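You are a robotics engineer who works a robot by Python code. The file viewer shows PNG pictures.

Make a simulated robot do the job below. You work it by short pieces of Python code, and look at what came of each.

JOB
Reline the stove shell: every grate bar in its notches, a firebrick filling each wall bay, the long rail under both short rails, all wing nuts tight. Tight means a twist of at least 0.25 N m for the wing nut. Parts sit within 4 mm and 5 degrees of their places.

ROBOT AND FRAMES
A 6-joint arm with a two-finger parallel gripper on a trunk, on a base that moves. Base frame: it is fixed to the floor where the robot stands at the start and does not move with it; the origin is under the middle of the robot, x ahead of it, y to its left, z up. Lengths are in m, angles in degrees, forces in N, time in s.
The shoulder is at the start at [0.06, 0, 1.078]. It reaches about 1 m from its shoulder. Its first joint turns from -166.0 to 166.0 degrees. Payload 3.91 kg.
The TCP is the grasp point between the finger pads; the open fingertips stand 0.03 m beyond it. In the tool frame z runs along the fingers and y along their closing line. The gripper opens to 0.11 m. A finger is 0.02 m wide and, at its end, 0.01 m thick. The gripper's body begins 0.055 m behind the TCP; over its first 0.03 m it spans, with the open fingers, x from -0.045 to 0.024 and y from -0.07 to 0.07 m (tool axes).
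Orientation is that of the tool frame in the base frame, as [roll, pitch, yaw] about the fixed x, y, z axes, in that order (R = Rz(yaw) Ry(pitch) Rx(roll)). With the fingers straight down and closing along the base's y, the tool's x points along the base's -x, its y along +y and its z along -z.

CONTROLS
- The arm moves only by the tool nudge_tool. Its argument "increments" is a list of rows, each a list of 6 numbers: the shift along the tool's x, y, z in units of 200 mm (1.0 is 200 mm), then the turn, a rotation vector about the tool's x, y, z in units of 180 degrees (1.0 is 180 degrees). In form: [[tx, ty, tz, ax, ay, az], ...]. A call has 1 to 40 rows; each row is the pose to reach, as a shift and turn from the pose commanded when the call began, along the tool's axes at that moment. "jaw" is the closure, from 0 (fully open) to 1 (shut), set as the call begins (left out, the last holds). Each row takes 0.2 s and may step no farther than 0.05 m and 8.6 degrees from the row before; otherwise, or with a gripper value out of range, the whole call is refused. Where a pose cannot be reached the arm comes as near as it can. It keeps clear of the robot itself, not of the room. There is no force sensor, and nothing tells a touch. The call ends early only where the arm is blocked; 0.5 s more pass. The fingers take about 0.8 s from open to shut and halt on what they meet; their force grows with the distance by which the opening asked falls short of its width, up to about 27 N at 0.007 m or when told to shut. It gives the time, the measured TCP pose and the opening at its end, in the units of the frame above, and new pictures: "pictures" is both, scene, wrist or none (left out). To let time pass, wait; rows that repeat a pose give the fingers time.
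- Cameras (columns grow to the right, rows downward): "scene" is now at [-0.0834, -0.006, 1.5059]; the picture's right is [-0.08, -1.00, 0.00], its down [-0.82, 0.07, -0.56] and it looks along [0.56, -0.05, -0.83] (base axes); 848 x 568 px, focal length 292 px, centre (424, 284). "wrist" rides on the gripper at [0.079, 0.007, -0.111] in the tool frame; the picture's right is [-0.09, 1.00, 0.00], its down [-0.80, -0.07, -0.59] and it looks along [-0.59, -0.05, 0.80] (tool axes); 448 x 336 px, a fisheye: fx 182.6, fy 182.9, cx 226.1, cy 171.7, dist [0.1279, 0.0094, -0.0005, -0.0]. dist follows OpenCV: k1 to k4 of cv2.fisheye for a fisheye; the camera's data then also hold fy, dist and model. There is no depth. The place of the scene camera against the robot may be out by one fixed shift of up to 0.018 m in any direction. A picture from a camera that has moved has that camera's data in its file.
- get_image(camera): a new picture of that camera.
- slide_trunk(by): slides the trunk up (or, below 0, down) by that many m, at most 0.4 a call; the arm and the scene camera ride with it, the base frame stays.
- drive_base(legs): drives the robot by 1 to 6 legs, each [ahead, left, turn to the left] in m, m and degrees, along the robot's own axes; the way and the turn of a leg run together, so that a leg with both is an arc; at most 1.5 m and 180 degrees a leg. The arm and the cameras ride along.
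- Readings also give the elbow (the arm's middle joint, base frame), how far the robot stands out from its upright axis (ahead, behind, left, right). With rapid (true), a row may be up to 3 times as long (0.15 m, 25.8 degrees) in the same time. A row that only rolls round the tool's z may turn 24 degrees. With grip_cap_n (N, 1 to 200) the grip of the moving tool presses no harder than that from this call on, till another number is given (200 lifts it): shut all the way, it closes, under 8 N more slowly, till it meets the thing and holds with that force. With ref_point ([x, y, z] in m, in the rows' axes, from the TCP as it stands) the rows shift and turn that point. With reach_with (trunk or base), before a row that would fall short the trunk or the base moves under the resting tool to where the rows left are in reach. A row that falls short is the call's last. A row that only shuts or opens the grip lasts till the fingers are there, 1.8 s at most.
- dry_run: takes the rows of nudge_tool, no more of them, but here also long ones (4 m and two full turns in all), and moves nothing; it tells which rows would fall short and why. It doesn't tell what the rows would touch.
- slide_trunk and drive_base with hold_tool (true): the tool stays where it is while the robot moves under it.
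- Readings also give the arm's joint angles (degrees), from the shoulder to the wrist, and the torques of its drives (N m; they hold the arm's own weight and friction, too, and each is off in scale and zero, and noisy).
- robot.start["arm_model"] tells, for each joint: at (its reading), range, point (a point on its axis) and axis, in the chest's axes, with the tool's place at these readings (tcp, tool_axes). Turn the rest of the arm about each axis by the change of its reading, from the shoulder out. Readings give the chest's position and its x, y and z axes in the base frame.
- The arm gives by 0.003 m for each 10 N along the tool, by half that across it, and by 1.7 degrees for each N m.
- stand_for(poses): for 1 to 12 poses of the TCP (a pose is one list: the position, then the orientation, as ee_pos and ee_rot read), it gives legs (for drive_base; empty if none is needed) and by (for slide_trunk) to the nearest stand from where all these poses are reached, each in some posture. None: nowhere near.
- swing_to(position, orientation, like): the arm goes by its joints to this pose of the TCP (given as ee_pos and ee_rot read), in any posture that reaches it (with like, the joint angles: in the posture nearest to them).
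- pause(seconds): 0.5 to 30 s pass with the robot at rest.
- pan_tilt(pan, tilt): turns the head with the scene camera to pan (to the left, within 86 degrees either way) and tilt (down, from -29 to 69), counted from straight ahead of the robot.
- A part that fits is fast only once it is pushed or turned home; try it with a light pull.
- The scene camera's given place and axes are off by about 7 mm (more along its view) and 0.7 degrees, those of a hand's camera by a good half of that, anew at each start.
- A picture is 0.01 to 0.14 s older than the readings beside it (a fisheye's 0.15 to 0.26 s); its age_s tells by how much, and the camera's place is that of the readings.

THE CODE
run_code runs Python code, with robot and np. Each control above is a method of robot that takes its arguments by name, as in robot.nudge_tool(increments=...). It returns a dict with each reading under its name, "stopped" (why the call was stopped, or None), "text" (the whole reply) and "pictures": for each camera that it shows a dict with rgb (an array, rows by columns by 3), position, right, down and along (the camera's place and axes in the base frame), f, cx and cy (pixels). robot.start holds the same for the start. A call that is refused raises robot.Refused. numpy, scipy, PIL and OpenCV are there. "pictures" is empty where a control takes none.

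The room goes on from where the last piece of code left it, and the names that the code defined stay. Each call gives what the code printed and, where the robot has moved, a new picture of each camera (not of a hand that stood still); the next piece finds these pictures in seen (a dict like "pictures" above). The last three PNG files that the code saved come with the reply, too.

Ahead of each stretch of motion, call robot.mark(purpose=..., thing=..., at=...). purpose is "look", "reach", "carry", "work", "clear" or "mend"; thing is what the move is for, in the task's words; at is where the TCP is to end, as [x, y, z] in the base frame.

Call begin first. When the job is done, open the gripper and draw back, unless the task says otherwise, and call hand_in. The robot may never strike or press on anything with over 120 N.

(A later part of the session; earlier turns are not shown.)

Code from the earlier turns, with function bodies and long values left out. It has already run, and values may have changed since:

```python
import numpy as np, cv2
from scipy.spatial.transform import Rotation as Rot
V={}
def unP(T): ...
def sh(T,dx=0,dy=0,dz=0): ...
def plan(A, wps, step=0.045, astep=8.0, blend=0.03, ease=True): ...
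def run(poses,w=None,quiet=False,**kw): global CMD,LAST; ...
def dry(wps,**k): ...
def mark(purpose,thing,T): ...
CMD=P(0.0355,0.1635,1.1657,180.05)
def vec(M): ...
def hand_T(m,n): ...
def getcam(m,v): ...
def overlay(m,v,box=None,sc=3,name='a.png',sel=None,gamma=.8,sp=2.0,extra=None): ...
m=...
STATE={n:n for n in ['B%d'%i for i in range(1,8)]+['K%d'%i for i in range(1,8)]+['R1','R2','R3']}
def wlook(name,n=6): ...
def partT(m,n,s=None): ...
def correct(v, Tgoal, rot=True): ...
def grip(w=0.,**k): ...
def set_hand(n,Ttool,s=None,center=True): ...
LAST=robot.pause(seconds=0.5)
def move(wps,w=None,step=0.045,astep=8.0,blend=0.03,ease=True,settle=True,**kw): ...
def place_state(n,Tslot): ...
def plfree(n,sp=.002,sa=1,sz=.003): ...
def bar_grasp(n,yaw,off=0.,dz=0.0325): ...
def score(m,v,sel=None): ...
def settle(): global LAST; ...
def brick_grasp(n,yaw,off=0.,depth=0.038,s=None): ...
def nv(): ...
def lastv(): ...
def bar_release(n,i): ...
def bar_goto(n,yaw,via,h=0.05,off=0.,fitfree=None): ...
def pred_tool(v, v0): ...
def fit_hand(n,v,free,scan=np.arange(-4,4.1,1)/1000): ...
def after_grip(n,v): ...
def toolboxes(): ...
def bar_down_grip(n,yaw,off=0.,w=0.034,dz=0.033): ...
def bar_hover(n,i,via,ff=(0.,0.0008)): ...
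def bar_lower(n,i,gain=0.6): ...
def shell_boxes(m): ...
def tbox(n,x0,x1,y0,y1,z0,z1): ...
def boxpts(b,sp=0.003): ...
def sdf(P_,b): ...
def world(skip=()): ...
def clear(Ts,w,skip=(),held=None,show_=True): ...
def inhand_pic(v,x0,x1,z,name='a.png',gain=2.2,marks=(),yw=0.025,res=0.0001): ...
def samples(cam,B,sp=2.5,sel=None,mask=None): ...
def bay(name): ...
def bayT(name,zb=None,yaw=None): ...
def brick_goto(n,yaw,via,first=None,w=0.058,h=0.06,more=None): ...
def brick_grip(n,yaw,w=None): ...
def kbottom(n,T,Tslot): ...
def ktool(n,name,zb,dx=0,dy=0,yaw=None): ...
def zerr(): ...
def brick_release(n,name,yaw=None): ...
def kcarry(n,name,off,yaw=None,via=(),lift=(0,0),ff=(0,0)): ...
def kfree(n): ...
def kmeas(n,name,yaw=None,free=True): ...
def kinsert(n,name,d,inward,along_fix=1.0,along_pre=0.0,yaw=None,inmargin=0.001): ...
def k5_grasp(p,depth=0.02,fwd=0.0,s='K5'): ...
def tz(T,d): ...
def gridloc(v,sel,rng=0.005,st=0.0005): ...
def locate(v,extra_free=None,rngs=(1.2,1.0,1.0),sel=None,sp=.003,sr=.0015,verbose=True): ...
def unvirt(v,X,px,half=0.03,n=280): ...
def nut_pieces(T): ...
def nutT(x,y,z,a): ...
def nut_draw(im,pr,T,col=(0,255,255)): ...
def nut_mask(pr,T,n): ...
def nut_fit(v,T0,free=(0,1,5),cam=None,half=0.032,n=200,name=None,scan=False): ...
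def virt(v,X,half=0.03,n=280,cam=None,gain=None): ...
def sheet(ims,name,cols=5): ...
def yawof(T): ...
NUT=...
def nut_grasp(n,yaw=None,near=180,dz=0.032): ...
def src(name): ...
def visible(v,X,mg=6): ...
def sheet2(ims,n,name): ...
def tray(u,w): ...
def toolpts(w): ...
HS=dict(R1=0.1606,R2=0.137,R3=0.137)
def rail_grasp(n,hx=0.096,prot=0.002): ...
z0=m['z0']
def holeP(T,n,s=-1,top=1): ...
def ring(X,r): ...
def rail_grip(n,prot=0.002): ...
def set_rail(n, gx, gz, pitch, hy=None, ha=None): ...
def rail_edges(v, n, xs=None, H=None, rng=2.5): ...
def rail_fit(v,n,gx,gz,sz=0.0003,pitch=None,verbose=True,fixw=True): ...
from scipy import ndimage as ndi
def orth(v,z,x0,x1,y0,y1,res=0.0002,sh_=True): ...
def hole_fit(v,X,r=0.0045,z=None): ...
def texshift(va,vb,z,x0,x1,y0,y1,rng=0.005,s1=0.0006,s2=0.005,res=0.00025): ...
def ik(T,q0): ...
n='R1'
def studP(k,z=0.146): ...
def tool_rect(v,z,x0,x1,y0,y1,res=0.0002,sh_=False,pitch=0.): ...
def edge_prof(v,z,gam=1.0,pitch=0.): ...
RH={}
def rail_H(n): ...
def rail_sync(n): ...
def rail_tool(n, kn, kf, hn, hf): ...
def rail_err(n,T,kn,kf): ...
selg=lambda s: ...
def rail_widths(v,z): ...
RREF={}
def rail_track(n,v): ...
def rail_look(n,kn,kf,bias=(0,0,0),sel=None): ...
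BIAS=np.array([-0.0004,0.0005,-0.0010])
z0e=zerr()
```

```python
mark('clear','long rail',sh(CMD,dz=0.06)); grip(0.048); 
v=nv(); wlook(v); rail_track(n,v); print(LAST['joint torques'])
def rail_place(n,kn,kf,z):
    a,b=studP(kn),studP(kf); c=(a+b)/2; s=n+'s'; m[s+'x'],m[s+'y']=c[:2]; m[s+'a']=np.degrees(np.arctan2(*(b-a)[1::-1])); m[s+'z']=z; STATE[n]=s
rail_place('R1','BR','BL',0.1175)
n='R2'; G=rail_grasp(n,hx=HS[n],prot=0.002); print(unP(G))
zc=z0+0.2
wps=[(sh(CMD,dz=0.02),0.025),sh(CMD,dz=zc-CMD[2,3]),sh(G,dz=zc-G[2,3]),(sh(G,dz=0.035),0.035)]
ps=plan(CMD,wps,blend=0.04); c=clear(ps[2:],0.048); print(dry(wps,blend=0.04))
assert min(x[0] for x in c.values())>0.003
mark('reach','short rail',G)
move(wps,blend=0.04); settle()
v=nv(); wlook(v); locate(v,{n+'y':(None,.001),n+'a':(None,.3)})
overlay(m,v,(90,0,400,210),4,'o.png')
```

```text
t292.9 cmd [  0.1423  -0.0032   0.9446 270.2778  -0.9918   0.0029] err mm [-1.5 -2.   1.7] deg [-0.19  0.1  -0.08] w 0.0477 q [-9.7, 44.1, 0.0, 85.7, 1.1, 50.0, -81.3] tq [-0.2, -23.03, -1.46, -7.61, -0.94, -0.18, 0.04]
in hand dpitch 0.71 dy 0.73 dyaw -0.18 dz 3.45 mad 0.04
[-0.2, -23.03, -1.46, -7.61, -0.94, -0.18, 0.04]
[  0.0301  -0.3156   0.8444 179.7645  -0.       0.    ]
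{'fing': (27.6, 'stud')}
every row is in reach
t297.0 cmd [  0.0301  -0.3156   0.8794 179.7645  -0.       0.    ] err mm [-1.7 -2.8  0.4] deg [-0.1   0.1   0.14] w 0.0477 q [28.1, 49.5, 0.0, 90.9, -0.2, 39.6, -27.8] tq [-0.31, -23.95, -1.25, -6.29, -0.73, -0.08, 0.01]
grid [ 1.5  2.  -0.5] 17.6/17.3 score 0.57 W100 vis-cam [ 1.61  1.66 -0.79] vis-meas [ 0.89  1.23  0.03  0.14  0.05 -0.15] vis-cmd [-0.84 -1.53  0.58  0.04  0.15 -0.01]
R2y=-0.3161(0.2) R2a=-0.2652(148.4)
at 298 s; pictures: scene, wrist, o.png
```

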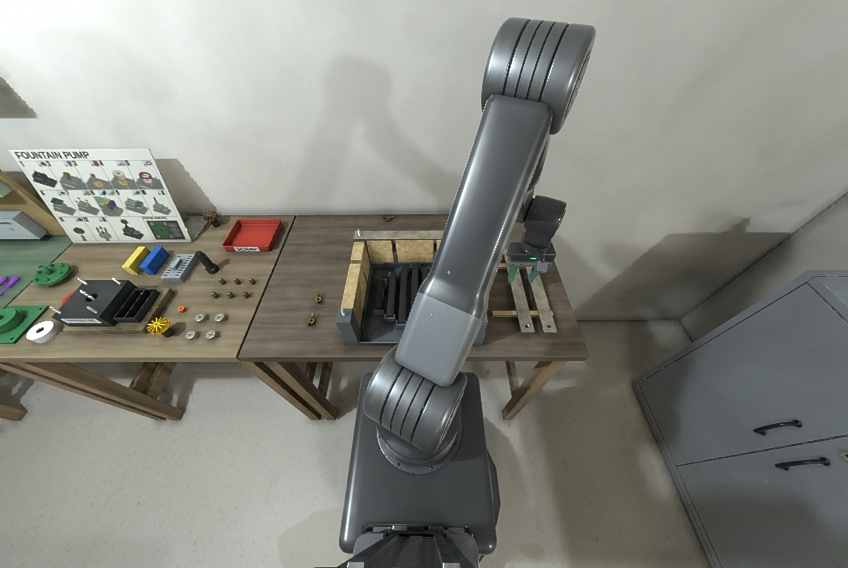

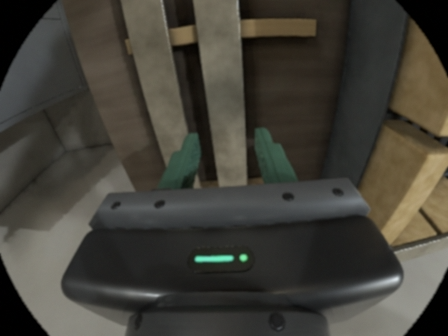

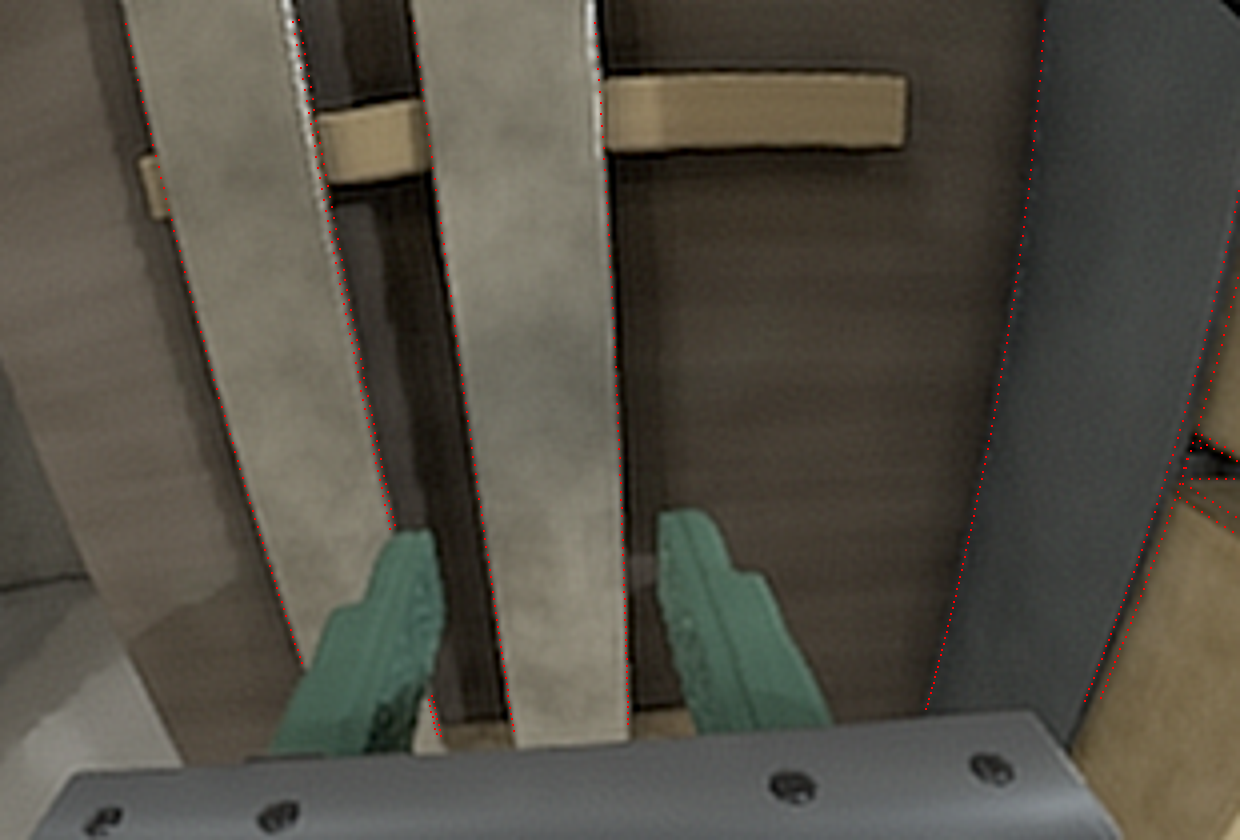

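```python
code='''
def rail_grip(n,prot=0.002):
    G=rail_grasp(n,hx=HS[n],prot=prot); C=correct(lastv(),G,rot=False); C[1,3]=CMD[1,3]+(C[1,3]-CMD[1,3])*0.4; C[2,3]-=0.0003
    move([(C,0.025)]); grip(0); settle()
    v=nv(); wlook(v); T=locate(v,{n+'y':(None,.001),n+'a':(None,.3)})
    s_=STATE.pop(n); set_hand(n,T,s_); print('from map',vec(hand_T(m,n)))
    return v
'''
open('lib25.py','w').write(code); exec(code)
v=rail_grip('R2')
yc=m['R2y']
for va in('W85','W86','W89'):
    X=holeP(partT(m,'R2'),'R2'); print(va,hole_fit(va,X),[texshift(va,v,z0+0.019,x0,x1,yc-0.012,yc+0.012) for x0,x1 in((-0.065,-0.04),(-0.068,-0.03))],[texshift(va,v,z0+0.019,x0,x1,-0.3755-0.012,-0.3755+0.012) for x0,x1 in((-0.065,-0.04),(-0.065,-0.01))])
print('R1 in',v,'vs W90', [texshift('W90',v,z0+0.019,-0.055,0.0,-0.3155-0.012,-0.3155+0.012)])
print(getcam(m,v)['toolT'][:3,3])
xs,L,R_,_,_=rail_widths(v,m['R2hz']-0.0025); print((-L[::80]*1e3).round(2),(R_[::80]*1e3).round(2))
xs,L,R_,_,_=rail_widths('W92',0.0217); print((-L[::80]*1e3).round(2),(R_[::80]*1e3).round(2))
```

```text
t298.5 cmd [  0.031   -0.3152   0.8435 179.7348  -0.       0.    ] err mm [-2.5 -2.7  1. ] deg [0.   0.1  0.17] w 0.0477 q [28.0, 53.9, 0.0, 90.8, -0.2, 35.4, -27.7] tq [0.18, -25.05, -1.59, -5.82, -0.74, -0.2, 0.01]
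t299.5 cmd [  0.031   -0.3152   0.8435 179.7348  -0.       0.    ] err mm [-2.1 -2.5  1.2] deg [0.   0.2  0.17] w 0.0345 q [28.0, 53.9, 0.0, 90.7, -0.2, 35.5, -27.7] tq [-0.01, -24.74, -1.28, -5.24, -0.59, -0.22, -0.07]
grid [ 0.5  1.  -0. ] 17.8/17.1 score 0.69 W101 vis-cam [ 0.5   1.02 -0.11] vis-meas [ 0.89  1.45 -1.33  0.05  0.05 -0.09] vis-cmd [-1.2  -1.02 -0.1   0.05  0.25  0.08]
R2y=-0.3161(0.2) R2a=-0.2742(149.0)
from map [ -0.47   0.    24.51 180.    -0.     0.39]
code120:3: RuntimeWarning: invalid value encountered in log
  g=np.log(a.mean(2)+1); return ndi.gaussian_filter(g,s1/res)-ndi.gaussian_filter(g,s2/res)
W85 (array([-0.1071, -0.3144]), np.float32(0.007852159)) [(np.float64(1.2), 0.9, 0.83), (np.float64(-5.0), nan, nan)] [(np.float64(1.4), 0.97, 0.89), (np.float64(1.4), 0.94, 0.89)]
W86 (array([-0.107, -0.314]), np.float32(0.007974753)) [(np.float64(0.8), 0.92, 0.86), (np.float64(-5.0), nan, nan)] [(np.float64(1.0), 0.94, 0.88), (np.float64(0.6), 0.93, 0.84)]
W89 (array([-0.1073, -0.3144]), np.float32(0.007783062)) [(np.float64(1.8), 0.95, 0.89), (np.float64(-5.0), nan, nan)] [(np.float64(1.8), 0.93, 0.88), (np.float64(1.4), 0.93, 0.84)]
R1 in W101 vs W90 [(np.float64(-0.6), 0.88, 0.84)]
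[ 0.0298 -0.3162  0.8434]
[17.11 21.   16.96 17.04 17.16 17.06 17.11 17.14 17.11 17.14 17.04] [17.69 17.48 17.84 17.53 17.5  17.6  17.46 17.26 17.49 17.57 17.66]
[16.72 16.81 16.82 16.83 16.95 16.88 17.08 17.1  16.97 16.84 16.88] [18.08 17.88 18.08 17.91 17.89 17.85 17.88 17.88 19.16 17.59 17.61]
at 300 s; pictures: scene, wrist
```

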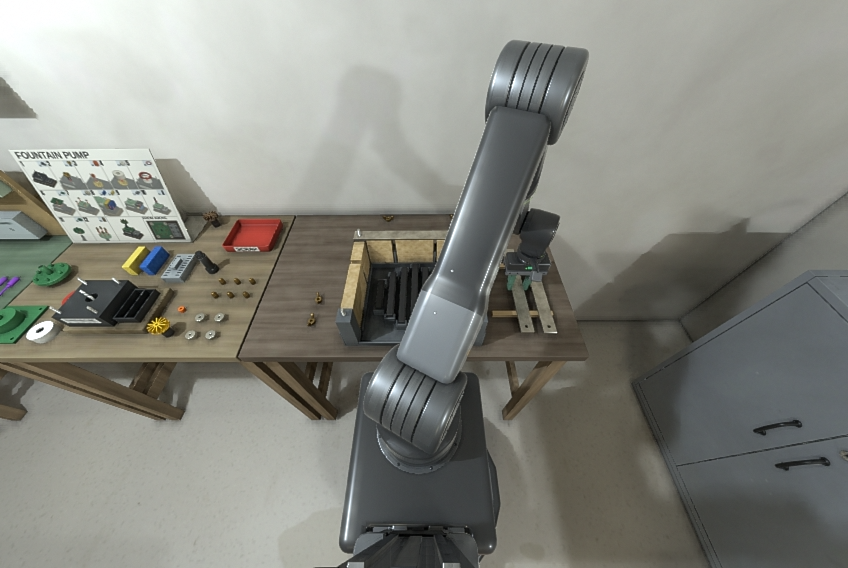

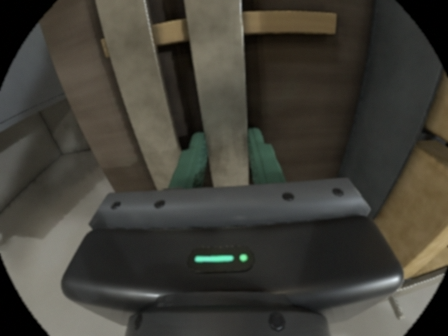

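```python
n='R2'; RH[n]=dict(x=0.1361,y=0.0002,a=0.03,p=0.3,z=0.0243); rail_sync(n); RREF[n]=('W101',dict(RH[n]))
def bias_of(v,sel):
    e_=[m[v+'e%d'%i] for i in range(6)]; T1=getcam(m,v)['toolT']; T2=locate(v,sel=sel,verbose=False)
    for i in range(6): m[v+'e%d'%i]=e_[i]
    return (T1[:3,3]-T2[:3,3]),np.degrees(Rot.from_matrix(T1[:3,:3]@T2[:3,:3].T).as_rotvec())
for v_ in('W47','W48','W49','W50','W51','W82','W83'):
    b_,r_=bias_of(v_,selg); print(v_,V[v_]['cmd'][:3,3].round(3),(b_*1e3).round(2),r_.round(2))
Hh=rail_tool(n,'FR','BR',0.006,0.0105); print(unP(Hh)); zc=z0+0.2
wps=[(sh(CMD,dz=0.02),0.02),sh(CMD,dz=zc-CMD[2,3]),sh(Hh,dz=zc-Hh[2,3]),(Hh,0.012)]
ps=plan(CMD,wps,blend=0.03); c=clear(ps[2:-1],0.035,held=n); t_=dry(wps,blend=0.03); print(t_)
assert min(x[0] for x in c.values())>0.003 and 'every row' in t_
mark('carry','short rail',sh(Hh,dz=-0.03))
move(wps,blend=0.03); settle()
a,b=rail_look(n,'FR','BR'); v=lastv()
overlay(m,v,(120,0,420,210),4,'o.png')
```

```text
W47 [-0.053 -0.168  0.982] [ 0.44  0.31 -0.27] [-0.04 -0.01  0.08]
W48 [-0.057 -0.166  0.963] [ 0.19  0.19 -0.14] [-0.02 -0.01  0.04]
W49 [-0.057 -0.17   0.908] [-0.11  0.25 -0.25] [-0.   -0.09 -0.02]
W50 [ 0.248 -0.132  0.967] [-0.85  0.09  1.42] [-0.11 -0.36 -0.  ]
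W51 [ 0.25  -0.13   0.904] [ 0.08 -0.78  1.74] [ 0.02 -0.34  0.11]
W82 [-0.035  0.151  0.981] [-0.02  0.13  0.05] [0.   0.04 0.08]
W83 [-0.041  0.153  0.908] [-0.29  0.71  0.64] [-0.    0.03  0.05]
[  0.0024  -0.1695   0.9828 180.1378  -1.2409   0.0006]
{'held': (8.4, 'stud'), 'fing': (38.5, 'K7')}
every row is in reach
t302.4 cmd [  0.0024  -0.1695   0.9828 180.1378  -1.2409   0.0006] err mm [-3.  -1.1  2. ] deg [-0.1  -0.06  0.06] w 0.0346 q [11.3, 29.0, 0.0, 105.5, 0.2, 44.2, -11.7] tq [0.27, -19.78, -1.61, -7.83, -0.99, -0.13, -0.02]
in hand dpitch 0.00 dy 0.10 dyaw -0.07 dz -0.12 mad 0.02
grid [-1.   1.5 -0.5] 18.8/18.3 score 0.52 W102 vis-cam [-1.38  1.27 -0.85] vis-meas [ 2.65  1.01 -0.58  0.02  0.02 -0.15] vis-cmd [-0.17 -0.28  1.58 -0.08 -0.04  0.01]
tq [-0.27, -19.26, -1.38, -8.14, -1.11, -0.28, -0.02]
near [-0.11 -0.39  7.36] far [-0.15 -0.04 12.06]
at 303 s; pictures: scene, wrist, o.png
```

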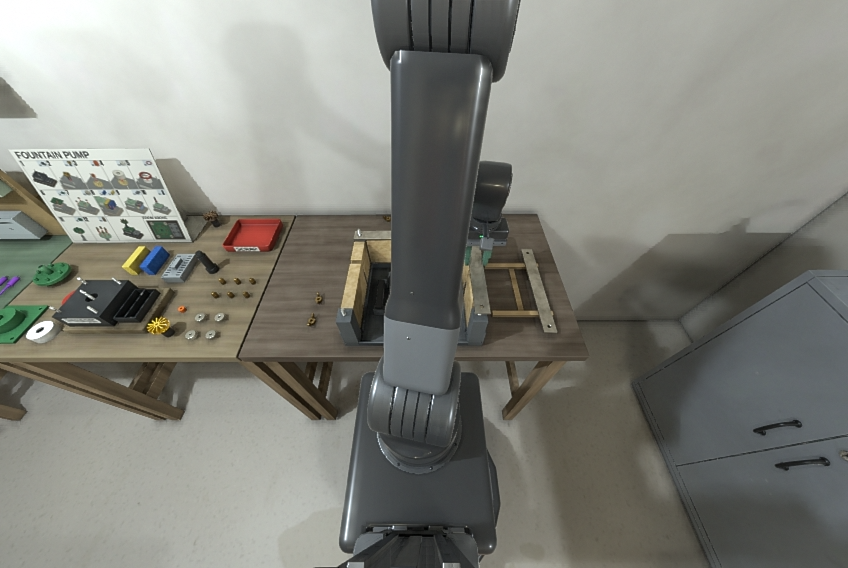

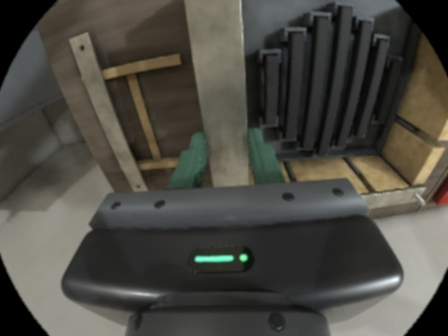

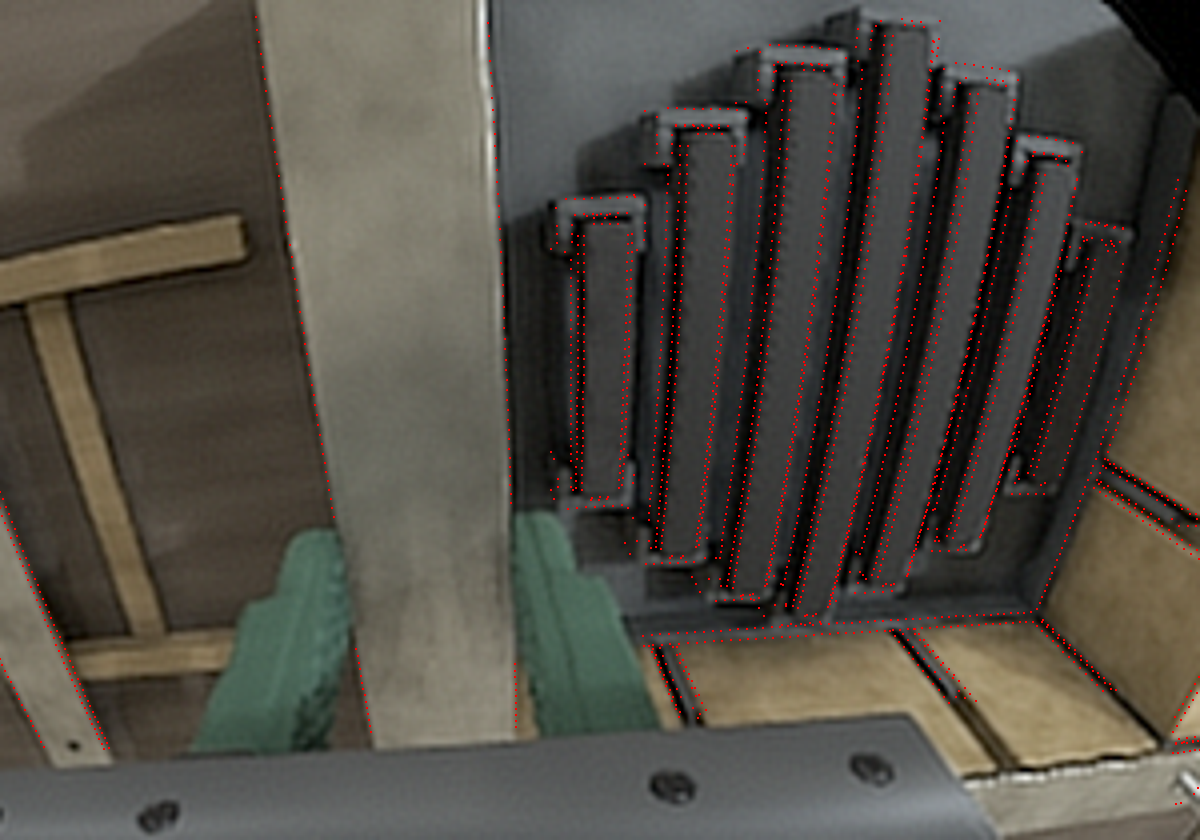

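```python
mark('work','short rail',sh(CMD,dz=-0.03))
run([sh(CMD,dz=-0.003),sh(CMD,dz=-0.0055)]); settle()
a,b=rail_look(n,'FR','BR',(0.0002,0.0002,0))
if np.hypot(*a[:2])<0.0009:
    run([sh(CMD,dz=-0.0015),sh(CMD,dz=-0.003),sh(CMD,dz=-0.0045)]); settle()
    a,b=rail_look(n,'FR','BR',(0.0002,0.0002,0))
```

```text
t303.6 cmd [  0.0024  -0.1695   0.9773 180.1378  -1.2409   0.0006] err mm [-0.9 -0.2  2.4] deg [ 0.   -0.06 -0.04] w 0.0346 q [11.3, 29.6, 0.0, 105.8, 0.2, 43.3, -11.7] tq [-0.44, -19.4, -1.1, -7.46, -1.09, -0.22, 0.03]
in hand dpitch -0.06 dy 0.10 dyaw -0.06 dz -0.06 mad 0.02
grid [ 1.   0.5 -0. ] 19.1/18.4 score 0.52 W103 vis-cam [ 0.95  0.69 -0.72] vis-meas [ 1.3  -0.29 -0.67  0.08 -0.07 -0.05] vis-cmd [ 0.21 -0.35  1.88 -0.02  0.07  0.01]
tq [-0.31, -19.68, -1.26, -7.91, -1.03, -0.22, 0.02]
near [ 0.42 -0.22  2.35] far [0.38 0.11 6.81]
t305.0 cmd [  0.0024  -0.1695   0.9728 180.1378  -1.2409   0.0006] err mm [ 0.1 -3.   1.7] deg [-0.1   0.14 -0.04] w 0.0346 q [11.4, 30.3, 0.0, 105.8, 0.3, 42.7, -11.8] tq [-0.02, -19.67, -1.37, -7.79, -1.15, -0.25, 0.0]
in hand dpitch -0.07 dy 0.09 dyaw -0.05 dz -0.07 mad 0.03
grid [1.5 2.  0.5] 18.8/18.0 score 0.52 W104 vis-cam [1.22 2.03 0.14] vis-meas [ 0.85  2.07  0.18  0.14  0.11 -0.09] vis-cmd [ 0.91 -0.93  2.04 -0.06  0.05 -0.03]
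tq [-0.18, -20.17, -1.46, -7.9, -1.12, -0.24, -0.08]
near [ 1.14 -0.71 -2.08] far [ 1.1  -0.63  2.52]
at 306 s; pictures: scene, wrist
```

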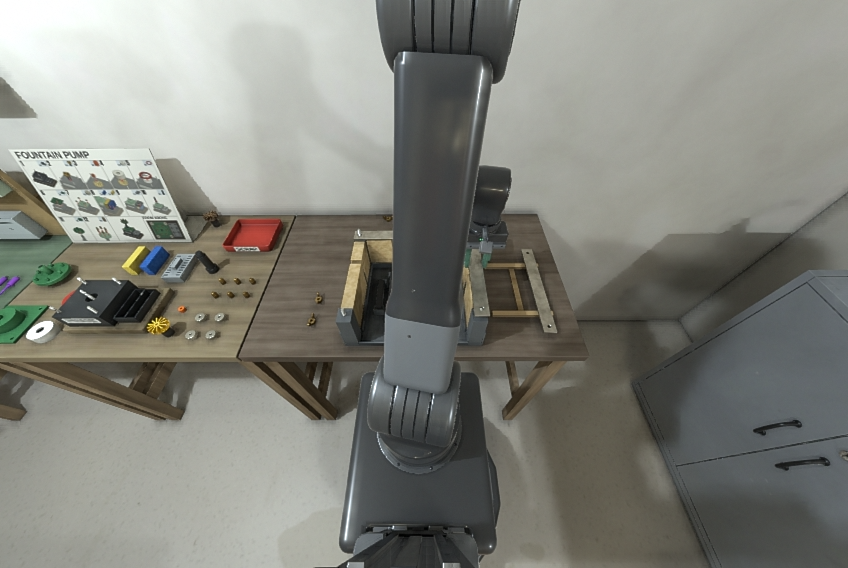

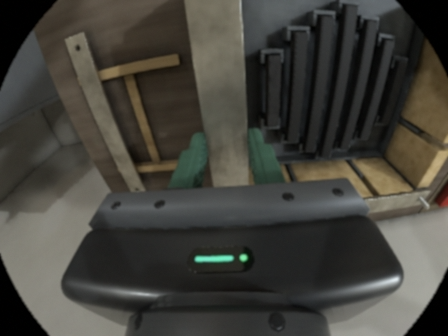

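```python
run([sh(CMD,-0.0003,0.0001,-0.0015),sh(CMD,-0.0004,0.00015,-0.0035),sh(CMD,-0.0004,0.00015,-0.0055)]); settle()
a,b=rail_look(n,'FR','BR',(0.0002,0.0002,0))
```

```text
t306.4 cmd [  0.002   -0.1693   0.9673 180.1378  -1.2409   0.0006] err mm [ 0.1 -1.9  1.4] deg [-0.1   0.04  0.06] w 0.0346 q [11.4, 31.0, 0.0, 106.0, 0.2, 41.7, -11.8] tq [-0.2, -19.81, -1.43, -7.84, -1.09, -0.24, -0.03]
in hand dpitch -0.05 dy 0.09 dyaw -0.06 dz -0.05 mad 0.02
grid [ 0.5 -0.  -0.5] 19.2/18.2 score 0.52 W105 vis-cam [ 0.43  0.05 -0.73] vis-meas [ 1.08  0.68  0.39  0.09 -0.01 -0.08] vis-cmd [ 1.11 -1.24  1.84 -0.01  0.03 -0.02]
tq [-0.15, -20.0, -1.13, -7.83, -1.02, -0.19, -0.04]
near [ 0.94 -0.88 -7.75] far [ 0.9  -0.72 -3.17]
at 307 s; pictures: scene, wrist
```

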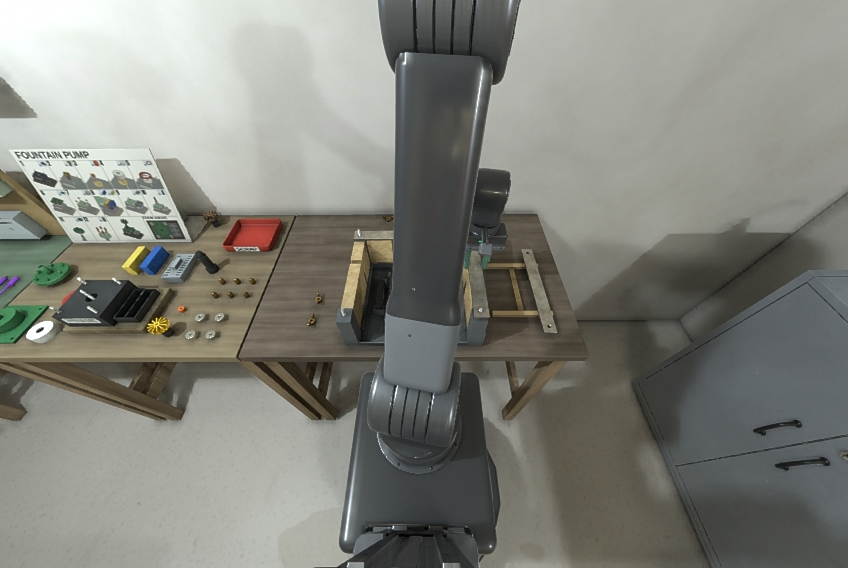

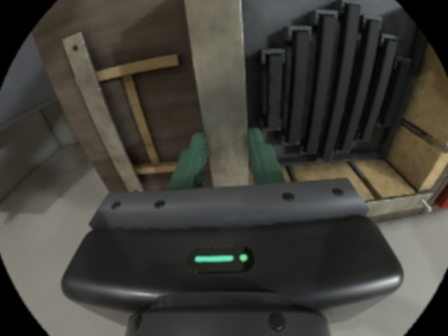

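```python
code='''
def pitched(T,d): 
    D=np.eye(4); D[:3,:3]=Rot.from_euler('y',d,degrees=True).as_matrix(); return T@D
def rail_down(n,kn,kf,a,b,seat=-0.0226):
    dz=seat-(a[2]+b[2])/2; dp=np.degrees((b[2]-a[2])/(2*HS[n])); z0e=zerr()
    run([pitched(sh(CMD,dz=dz*f),dp*min(1,f*1.3)) for f in(.15,.38,.6,.8,.93)]); print('lag',z0e,zerr())
    if zerr()-z0e<3: run([sh(CMD,dz=dz*.07-0.0005),sh(CMD,dz=dz*.07-0.002)])
    settle(); print('lag',zerr()); return rail_look(n,kn,kf)
'''
open('lib26.py','w').write(code); exec(code)
a,b=rail_down(n,'FR','BR',a,b)
```

```text
t308.1 cmd [  0.002   -0.1693   0.9514 180.1377  -0.284    0.0006] err mm [-0.7 -2.8  3.6] deg [-0.1   0.18  0.06] w 0.0346 q [11.4, 33.2, 0.0, 106.0, 0.0, 40.8, -11.6] tq [0.29, -16.3, -1.31, -5.68, -0.85, -0.33, -0.03]
lag 1.747884860378468 3.2092799159098018
t308.8 cmd [  0.002   -0.1693   0.9482 180.1377  -0.284    0.0006] err mm [-0.8 -2.8  6.8] deg [-0.1   0.18  0.06] w 0.0346 q [11.3, 33.2, 0.0, 106.0, 0.0, 40.8, -11.5] tq [-1.05, -13.45, -1.21, -4.15, -0.04, -0.39, 0.06]
lag 6.409379147993999
in hand dpitch -0.05 dy 0.10 dyaw -0.02 dz 0.04 mad 0.05
grid [ 0.5  0.5 -0. ] 18.8/18.0 score 0.51 W106 vis-cam [ 0.53  0.82 -0.3 ] vis-meas [ 1.09  1.61 -0.21  0.06  0.14 -0.01] vis-cmd [ 0.31 -1.15  6.58 -0.04  0.32  0.05]
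tq [-0.91, -14.12, -1.05, -3.97, 0.02, -0.27, -0.02]
near [ -0.66  -1.09 -19.12] far [ -0.66  -0.74 -20.48]
at 309 s; pictures: scene, wrist
```

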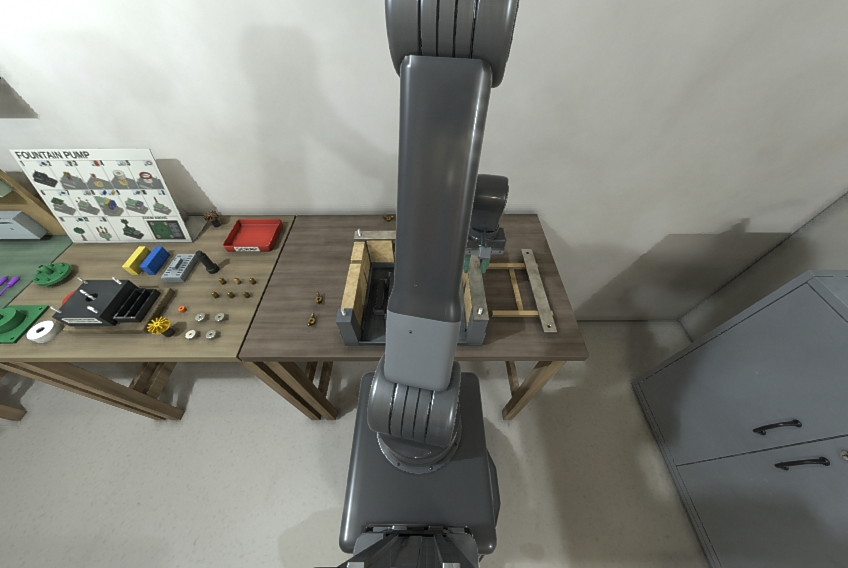

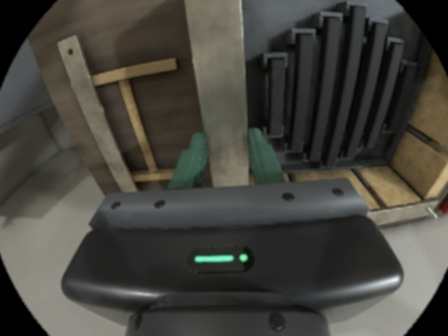

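```python
mark('clear','short rail',sh(CMD,dz=0.06))
run([sh(CMD,dz=0.004)]*3,w=0.048); print(LAST['grip_width'])
assert LAST['grip_width']>0.045
rail_place('R2','FR','BR',0.1235)
n='R3'; G=rail_grasp(n,hx=HS[n],prot=0.001); print(unP(G))
zc=z0+0.19
wps=[(sh(CMD,dz=0.02),0.025),sh(CMD,dz=zc-CMD[2,3]),sh(G,dz=zc-G[2,3]-0.03),(sh(G,dz=0.035),0.035)]
ps=plan(CMD,wps,blend=0.04); c=clear(ps[2:],0.048); print(dry(wps,blend=0.04))
assert min(x[0] for x in c.values())>0.003
mark('reach','short rail',G)
move(wps,blend=0.04); settle()
v=nv(); wlook(v); locate(v,{n+'y':(None,.001),n+'a':(None,.3)})
overlay(m,v,(90,0,440,210),3.5,'o.png')
```

```text
t310.0 cmd [  0.002   -0.1693   0.9522 180.1377  -0.284    0.0006] err mm [-1.3 -1.3  1.1] deg [-0.1   0.18  0.06] w 0.0476 q [11.3, 33.3, 0.0, 106.1, 0.0, 40.6, -11.5] tq [-0.14, -18.04, -1.36, -5.8, -0.81, -0.23, 0.04]
0.0476
[  0.03    -0.3755   0.8452 179.7464  -0.       0.    ]
{'fing': (24.5, 'R2')}
every row is in reach
t312.3 cmd [  0.03    -0.3755   0.8802 179.7464  -0.       0.    ] err mm [ 0.6 -0.8  3.8] deg [-0.1   0.1   0.05] w 0.0476 q [33.6, 52.0, 0.0, 83.7, -0.2, 44.3, -33.1] tq [-0.54, -25.92, -0.99, -6.87, -0.92, -0.02, 0.04]
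grid [1.5 1.  0.5] 16.8/16.1 score 0.63 W107 vis-cam [0.79 0.8  0.62] vis-meas [ 0.98  1.67 -0.1   0.01  0.04 -0.06] vis-cmd [ 1.89  0.76  4.15 -0.09  0.14 -0.  ]
R3y=-0.3757(0.4) R3a=-0.2181(147.1)
at 313 s; pictures: scene, wrist, o.png
```

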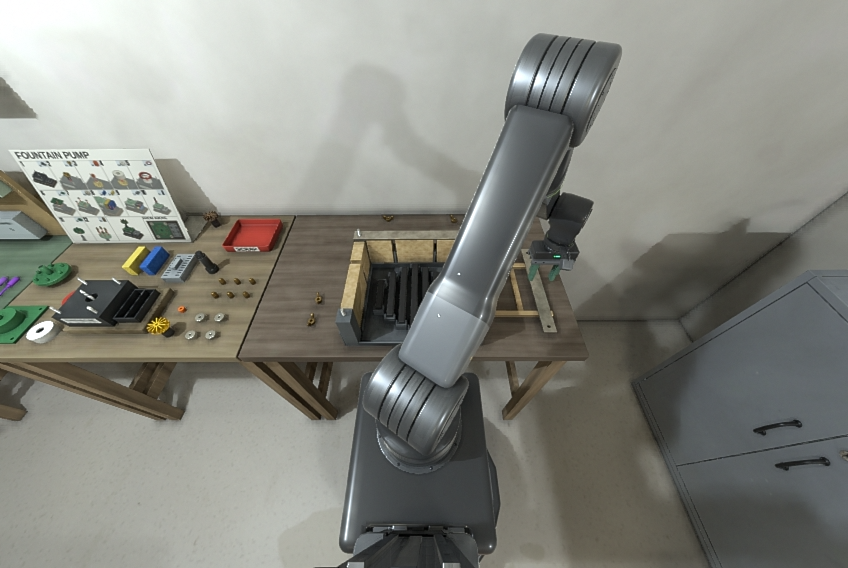

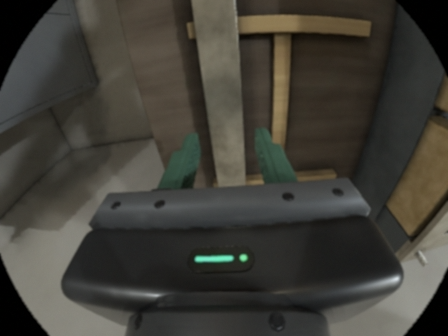

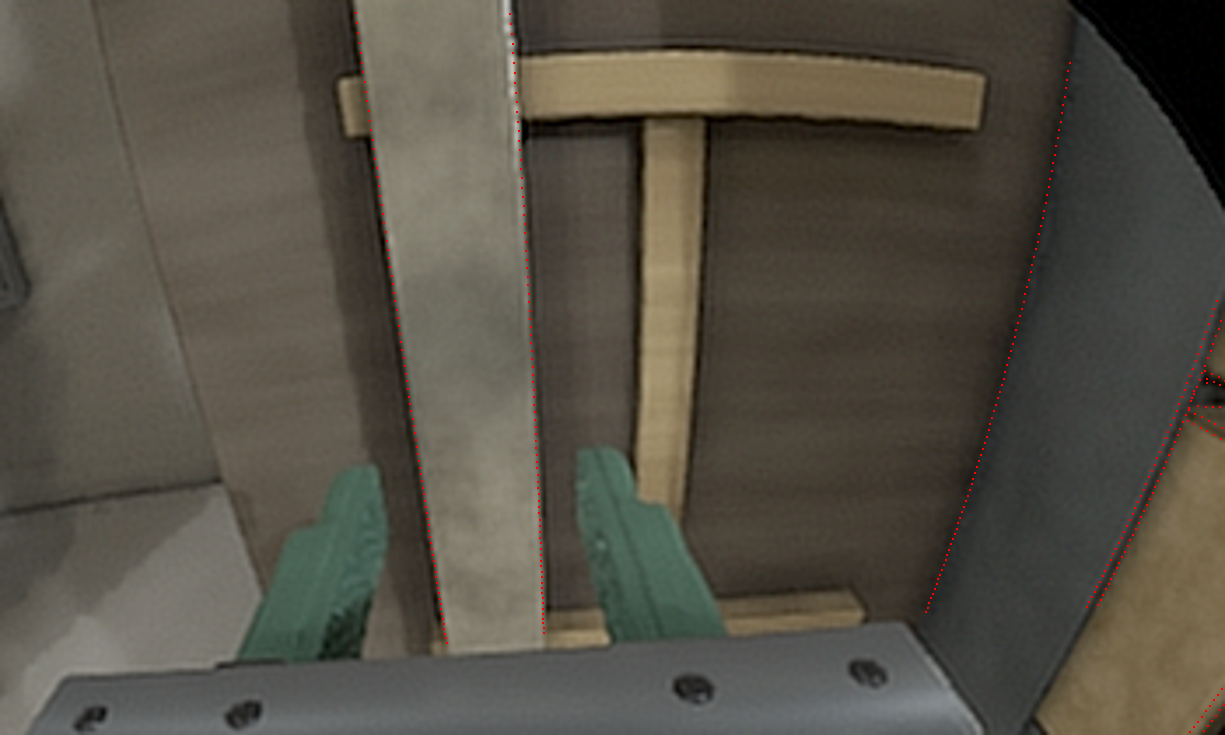

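```python
v=rail_grip('R3',prot=0.0015)
yc=m['R3y']
for va in('W85','W86','W89'):
    X=holeP(partT(m,'R3'),'R3'); print(va,hole_fit(va,X),[texshift(va,v,z0+0.019,x0,x1,yc-0.012,yc+0.012) for x0,x1 in((-0.062,-0.04),(-0.062,-0.01))])
# same texture on both short rails: compare in the tool frame with the first short rail's grip
def texshift_tool(va,za,vb,zb,rng=0.006,res=0.00025):
    def hp(a):
        g=np.log(np.clip(a.mean(2),1,None)); return ndi.gaussian_filter(g,0.0006/res)-ndi.gaussian_filter(g,0.005/res)
    a=hp(tool_rect(va,za,0.04,0.093,-0.012,0.012,res)[0]); ds=np.arange(-rng,rng,0.0002); cs=[]
    for d in ds:
        b=hp(tool_rect(vb,zb,0.04+d,0.093+d,-0.012,0.012,res)[0]); k=min(len(a),len(b)); A=a[:k]-a[:k].mean(0); B=b[:k]-b[:k].mean(0); cs.append((A*B).sum()/np.sqrt((A*A).sum()*(B*B).sum()))
    i=int(np.argmax(cs)); return round(ds[i]*1000,2),round(float(cs[i]),2)
print('tool shift',texshift_tool('W101',0.022,v,m['R3hz']-0.0025))
print(getcam(m,v)['toolT'][:3,3])
xs,L,R_,_,_=rail_widths(v,m['R3hz']-0.0025); print((-L[::80]*1e3).round(2),(R_[::80]*1e3).round(2))
```

```text
t313.7 cmd [  0.0281  -0.3759   0.8403 179.7819  -0.       0.    ] err mm [ 0.5 -1.3  1.9] deg [-0.1   0.1   0.02] w 0.0476 q [33.8, 56.5, 0.0, 83.8, -0.3, 39.7, -33.3] tq [-0.5, -26.06, -0.84, -6.59, -0.83, -0.19, 0.04]
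t314.7 cmd [  0.0281  -0.3759   0.8403 179.7819  -0.       0.    ] err mm [ 0.3 -1.2  2. ] deg [-0.1   0.1   0.02] w 0.0348 q [33.8, 56.5, 0.0, 83.8, -0.2, 39.8, -33.4] tq [-0.37, -26.42, -1.17, -5.97, -0.82, 0.0, -0.03]
grid [-2.   1.5 -0. ] 20.7/17.6 score 0.83 W108 vis-cam [-1.66  1.84 -0.01] vis-meas [-0.18  1.5   0.31  0.12  0.02 -0.14] vis-cmd [ 0.13  0.43  2.31  0.02  0.12 -0.13]
R3y=-0.3754(0.4) R3a=-0.3234(136.2)
from map [ -1.81   0.    23.86 180.    -0.     0.19]
W85 (array([-0.1073, -0.3736]), np.float32(0.0071887267)) [(np.float64(-0.0), 0.96, 0.9), (np.float64(-0.0), 0.92, 0.86)]
W86 (array([-0.1072, -0.3742]), np.float32(0.0075045135)) [(np.float64(-0.6), 0.95, 0.88), (np.float64(-0.6), 0.92, 0.86)]
W89 (array([-0.1074, -0.3741]), np.float32(0.007456362)) [(np.float64(-0.0), 0.95, 0.86), (np.float64(0.2), 0.92, 0.85)]
tool shift (np.float64(-0.0), 0.98)
[ 0.0283 -0.3755  0.8426]
[17.35 17.23 17.16 17.2  17.27 17.25 17.25 17.25 17.26 17.18 17.12] [17.62 17.4  17.75 17.44 17.38 17.48 17.38 17.19 17.45 17.58 17.54]
at 315 s; pictures: scene, wrist
```

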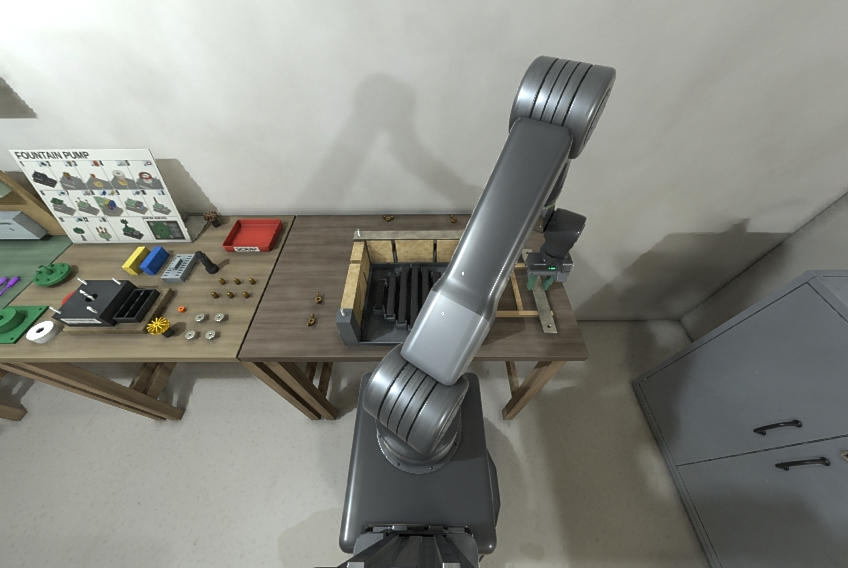

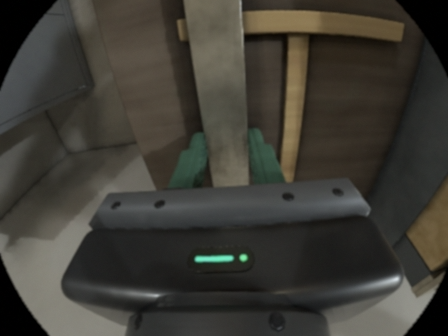

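```python
n='R3'; RH[n]=dict(x=0.1361,y=0.00013,a=0.0,p=0.2,z=0.0239); rail_sync(n); RREF[n]=('W108',dict(RH[n]))
Hh=rail_tool(n,'FL','BL',0.006,0.0105); print(unP(Hh)); zc=z0+0.205
wps=[(sh(CMD,dz=0.02),0.02),sh(CMD,dz=zc-CMD[2,3]-0.04,dy=0.03),sh(CMD,dz=zc-CMD[2,3],dy=0.13),sh(Hh,dz=zc-Hh[2,3]),(Hh,0.012)]
ps=plan(CMD,wps,blend=0.03); c=clear(ps[2:-1],0.035,held=n); t_=dry(wps,blend=0.03); print(t_)
assert min(x[0] for x in c.values())>0.003 and 'every row' in t_
mark('carry','short rail',sh(Hh,dz=-0.03))
move(wps,blend=0.03); settle()
a,b=rail_look(n,'FL','BL'); v=lastv()
overlay(m,v,(20,0,320,210),4,'o.png')
```

```text
[  0.0019   0.1518   0.9824 180.1077  -1.1409   0.    ]
{'fing': (38.2, 'K1'), 'held': (8.5, 'stud')}
every row is in reach
t319.9 cmd [  0.0019   0.1518   0.9824 180.1077  -1.1409   0.    ] err mm [ 0.6 -3.4 -0. ] deg [0.2  0.24 0.2 ] w 0.0348 q [-34.9, 30.8, 0.0, 103.1, -0.5, 45.2, 35.0] tq [0.13, -20.45, -1.16, -8.08, -1.13, -0.18, -0.04]
in hand dpitch -0.09 dy -0.04 dyaw 0.00 dz 0.14 mad 0.03
grid [ 1.5  0.5 -0.5] 14.8/14.1 score 0.45 W109 vis-cam [ 1.31  0.69 -0.95] vis-meas [ 1.35  0.5  -1.36 -0.1   0.14 -0.  ] vis-cmd [ 1.94 -3.06 -1.31  0.1   0.38  0.19]
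tq [-0.08, -20.21, -1.56, -8.37, -1.05, -0.22, -0.01]
near [ 1.81 -3.5   5.51] far [ 1.78 -2.61  8.65]
at 320 s; pictures: scene, wrist, o.png
```

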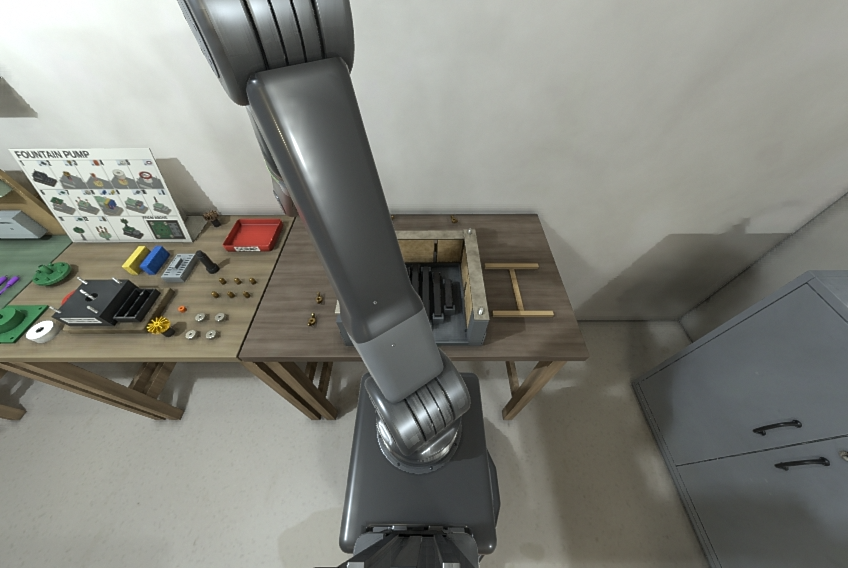

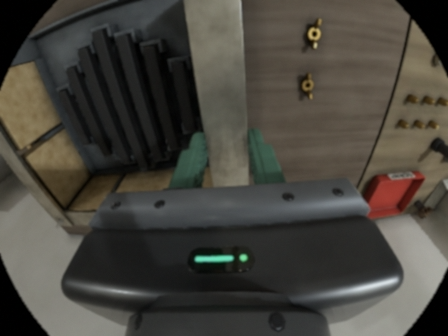

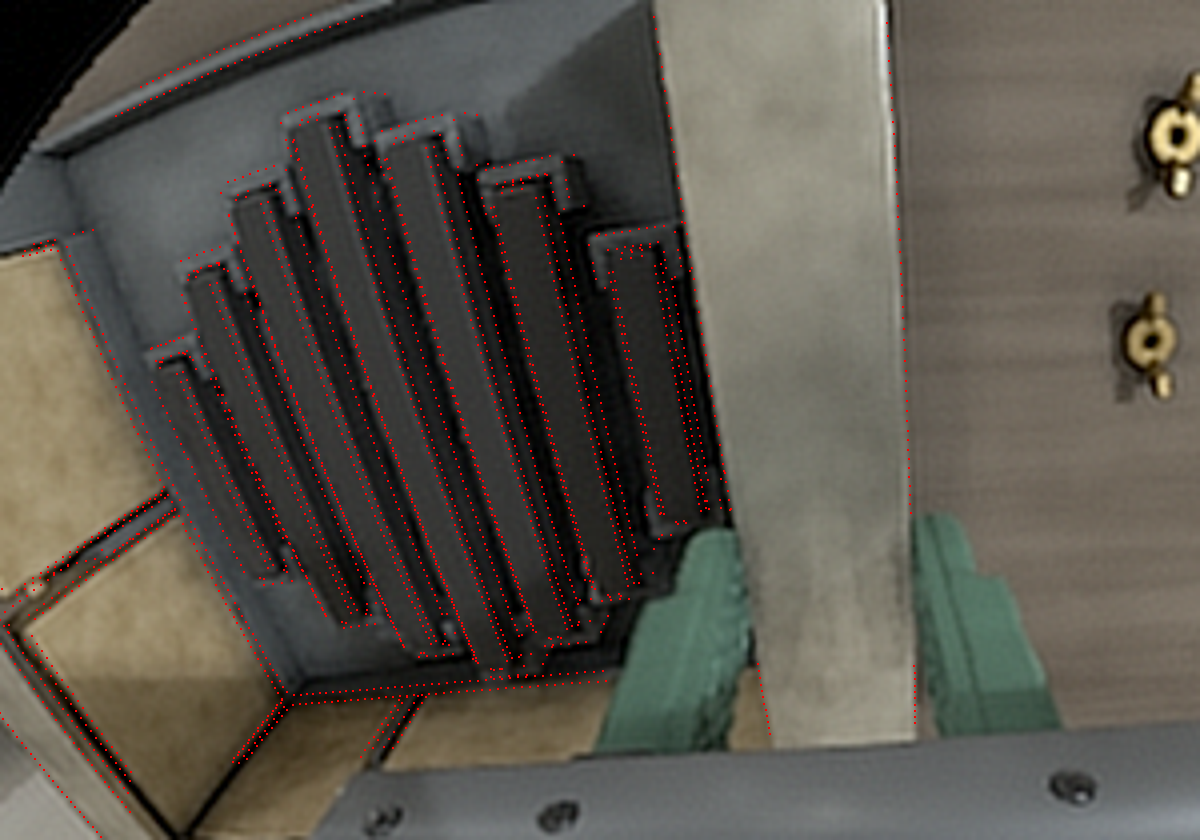

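```python
def nut_xy(v,X0):
    a,xs,ys=orth(v,z0+0.009,X0[0]-0.008,X0[0]+0.008,X0[1]-0.008,X0[1]+0.008,0.0001,False); g=ndi.gaussian_filter(a.mean(2),22)-ndi.gaussian_filter(a.mean(2),45); g[:45]=g[-45:]=99; g[:,:45]=g[:,-45:]=99; i,j=np.unravel_index(g.argmin(),g.shape); return np.array([xs[i],ys[j]])
for v_ in('W82','W83','W109'): print(v_,[(nut_xy(v_,NUT[k][:3,3])*1e3).round(1) for k in('N1','N2')])
run([sh(CMD,-0.001,0.0016,-0.0003),sh(CMD,-0.0015,0.0025,-0.001)]); settle()
a,b=rail_look(n,'FL','BL'); v=lastv(); print(v,[(nut_xy(v,NUT[k][:3,3])*1e3).round(1) for k in('N1','N2')])
```

```text
W82 [array([ -9.8, 275.1]), array([-82.9, 278.1])]
W83 [array([ -9. , 276.7]), array([-82.7, 279.6])]
W109 [array([-10. , 274.6]), array([-82.9, 277.8])]
t321.0 cmd [  0.0004   0.1543   0.9814 180.1077  -1.1409   0.    ] err mm [-0.8 -3.2  1.1] deg [0.1  0.24 0.19] w 0.0348 q [-35.4, 30.7, 0.0, 103.1, -0.6, 45.3, 35.5] tq [-0.05, -20.34, -1.27, -8.44, -1.14, -0.08, 0.03]
in hand dpitch -0.19 dy -0.01 dyaw -0.04 dz 0.18 mad 0.03
grid [ 2.   1.  -0.5] 14.7/14.0 score 0.47 W110 vis-cam [1.96 1.59 0.23] vis-meas [ 2.26  1.35 -0.45 -0.18  0.1  -0.02] vis-cmd [ 1.55 -1.79  0.6   0.02  0.34  0.18]
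tq [-0.02, -20.09, -1.34, -7.77, -1.14, -0.21, 0.01]
near [-0.07  0.2   6.13] far [-0.1   1.22  9.93]
W110 [array([ -9.9, 275. ]), array([-82.8, 278.1])]
at 322 s; pictures: scene, wrist
```

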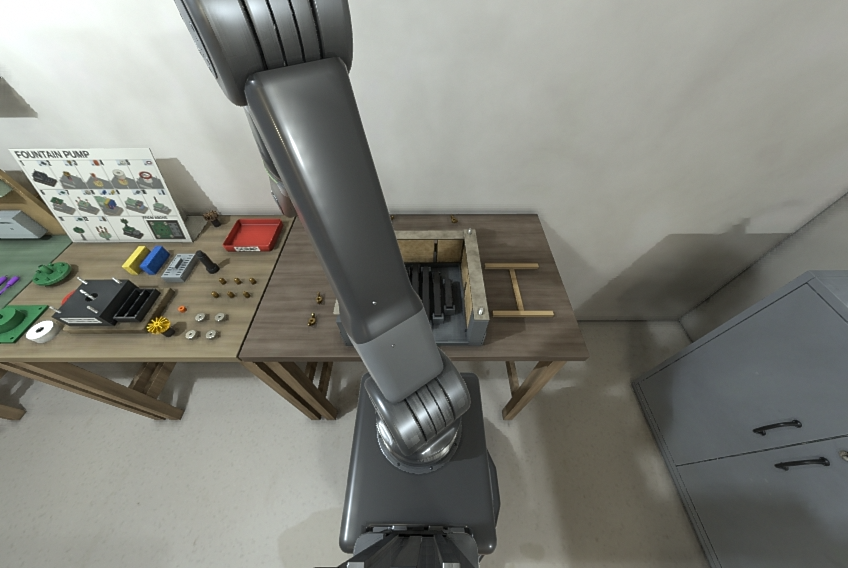

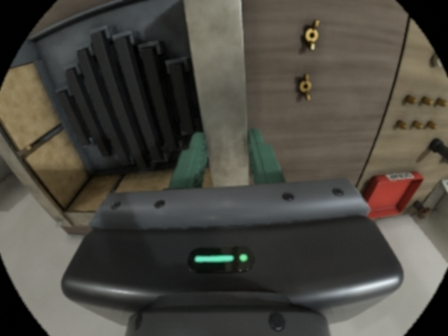

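```python
mark('work','short rail',sh(CMD,dz=-0.028))
run([sh(CMD,dz=-0.002),sh(CMD,dz=-0.004)]); settle()
a,b=rail_look(n,'FL','BL')
if np.hypot(*a[:2])<0.001:
    run([sh(CMD,dz=-0.0015),sh(CMD,dz=-0.003),sh(CMD,dz=-0.004)]); settle()
    a,b=rail_look(n,'FL','BL')
```

```text
t322.2 cmd [  0.0004   0.1543   0.9774 180.1077  -1.1409   0.    ] err mm [-0.5 -2.4  0.1] deg [0.2  0.24 0.2 ] w 0.0348 q [-35.5, 31.3, 0.0, 103.3, -0.6, 44.5, 35.6] tq [0.08, -19.94, -1.34, -7.76, -1.0, -0.26, -0.02]
in hand dpitch -0.18 dy -0.01 dyaw -0.04 dz 0.15 mad 0.03
grid [-1.  1. -1.] 14.6/13.9 score 0.48 W111 vis-cam [-0.96  0.88 -1.04] vis-meas [ 1.95  0.98 -0.3  -0.13  0.08  0.01] vis-cmd [ 1.3  -1.46 -0.24  0.07  0.33  0.2 ]
tq [-0.06, -20.41, -1.43, -7.97, -1.11, -0.16, -0.01]
near [-0.3   0.5   1.26] far [-0.33  1.64  5.04]
t323.6 cmd [  0.0004   0.1543   0.9734 180.1077  -1.1409   0.    ] err mm [-2.  -1.5  0.9] deg [0.1  0.24 0.19] w 0.0348 q [-35.6, 31.7, 0.0, 103.4, -0.6, 44.0, 35.7] tq [-0.06, -20.12, -1.01, -8.08, -1.09, -0.25, -0.05]
in hand dpitch -0.16 dy -0.02 dyaw -0.02 dz 0.06 mad 0.03
grid [ 1.5  0.5 -0.5] 14.3/13.6 score 0.49 W112 vis-cam [ 1.22  0.36 -0.9 ] vis-meas [ 2.75  0.32 -0.23 -0.1   0.07  0.  ] vis-cmd [ 0.81 -1.09  0.83  0.1   0.31  0.2 ]
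tq [-0.11, -20.61, -1.19, -7.79, -1.04, -0.2, -0.04]
near [-0.8   0.92 -1.75] far [-0.83  1.96  2.02]
at 324 s; pictures: scene, wrist
```

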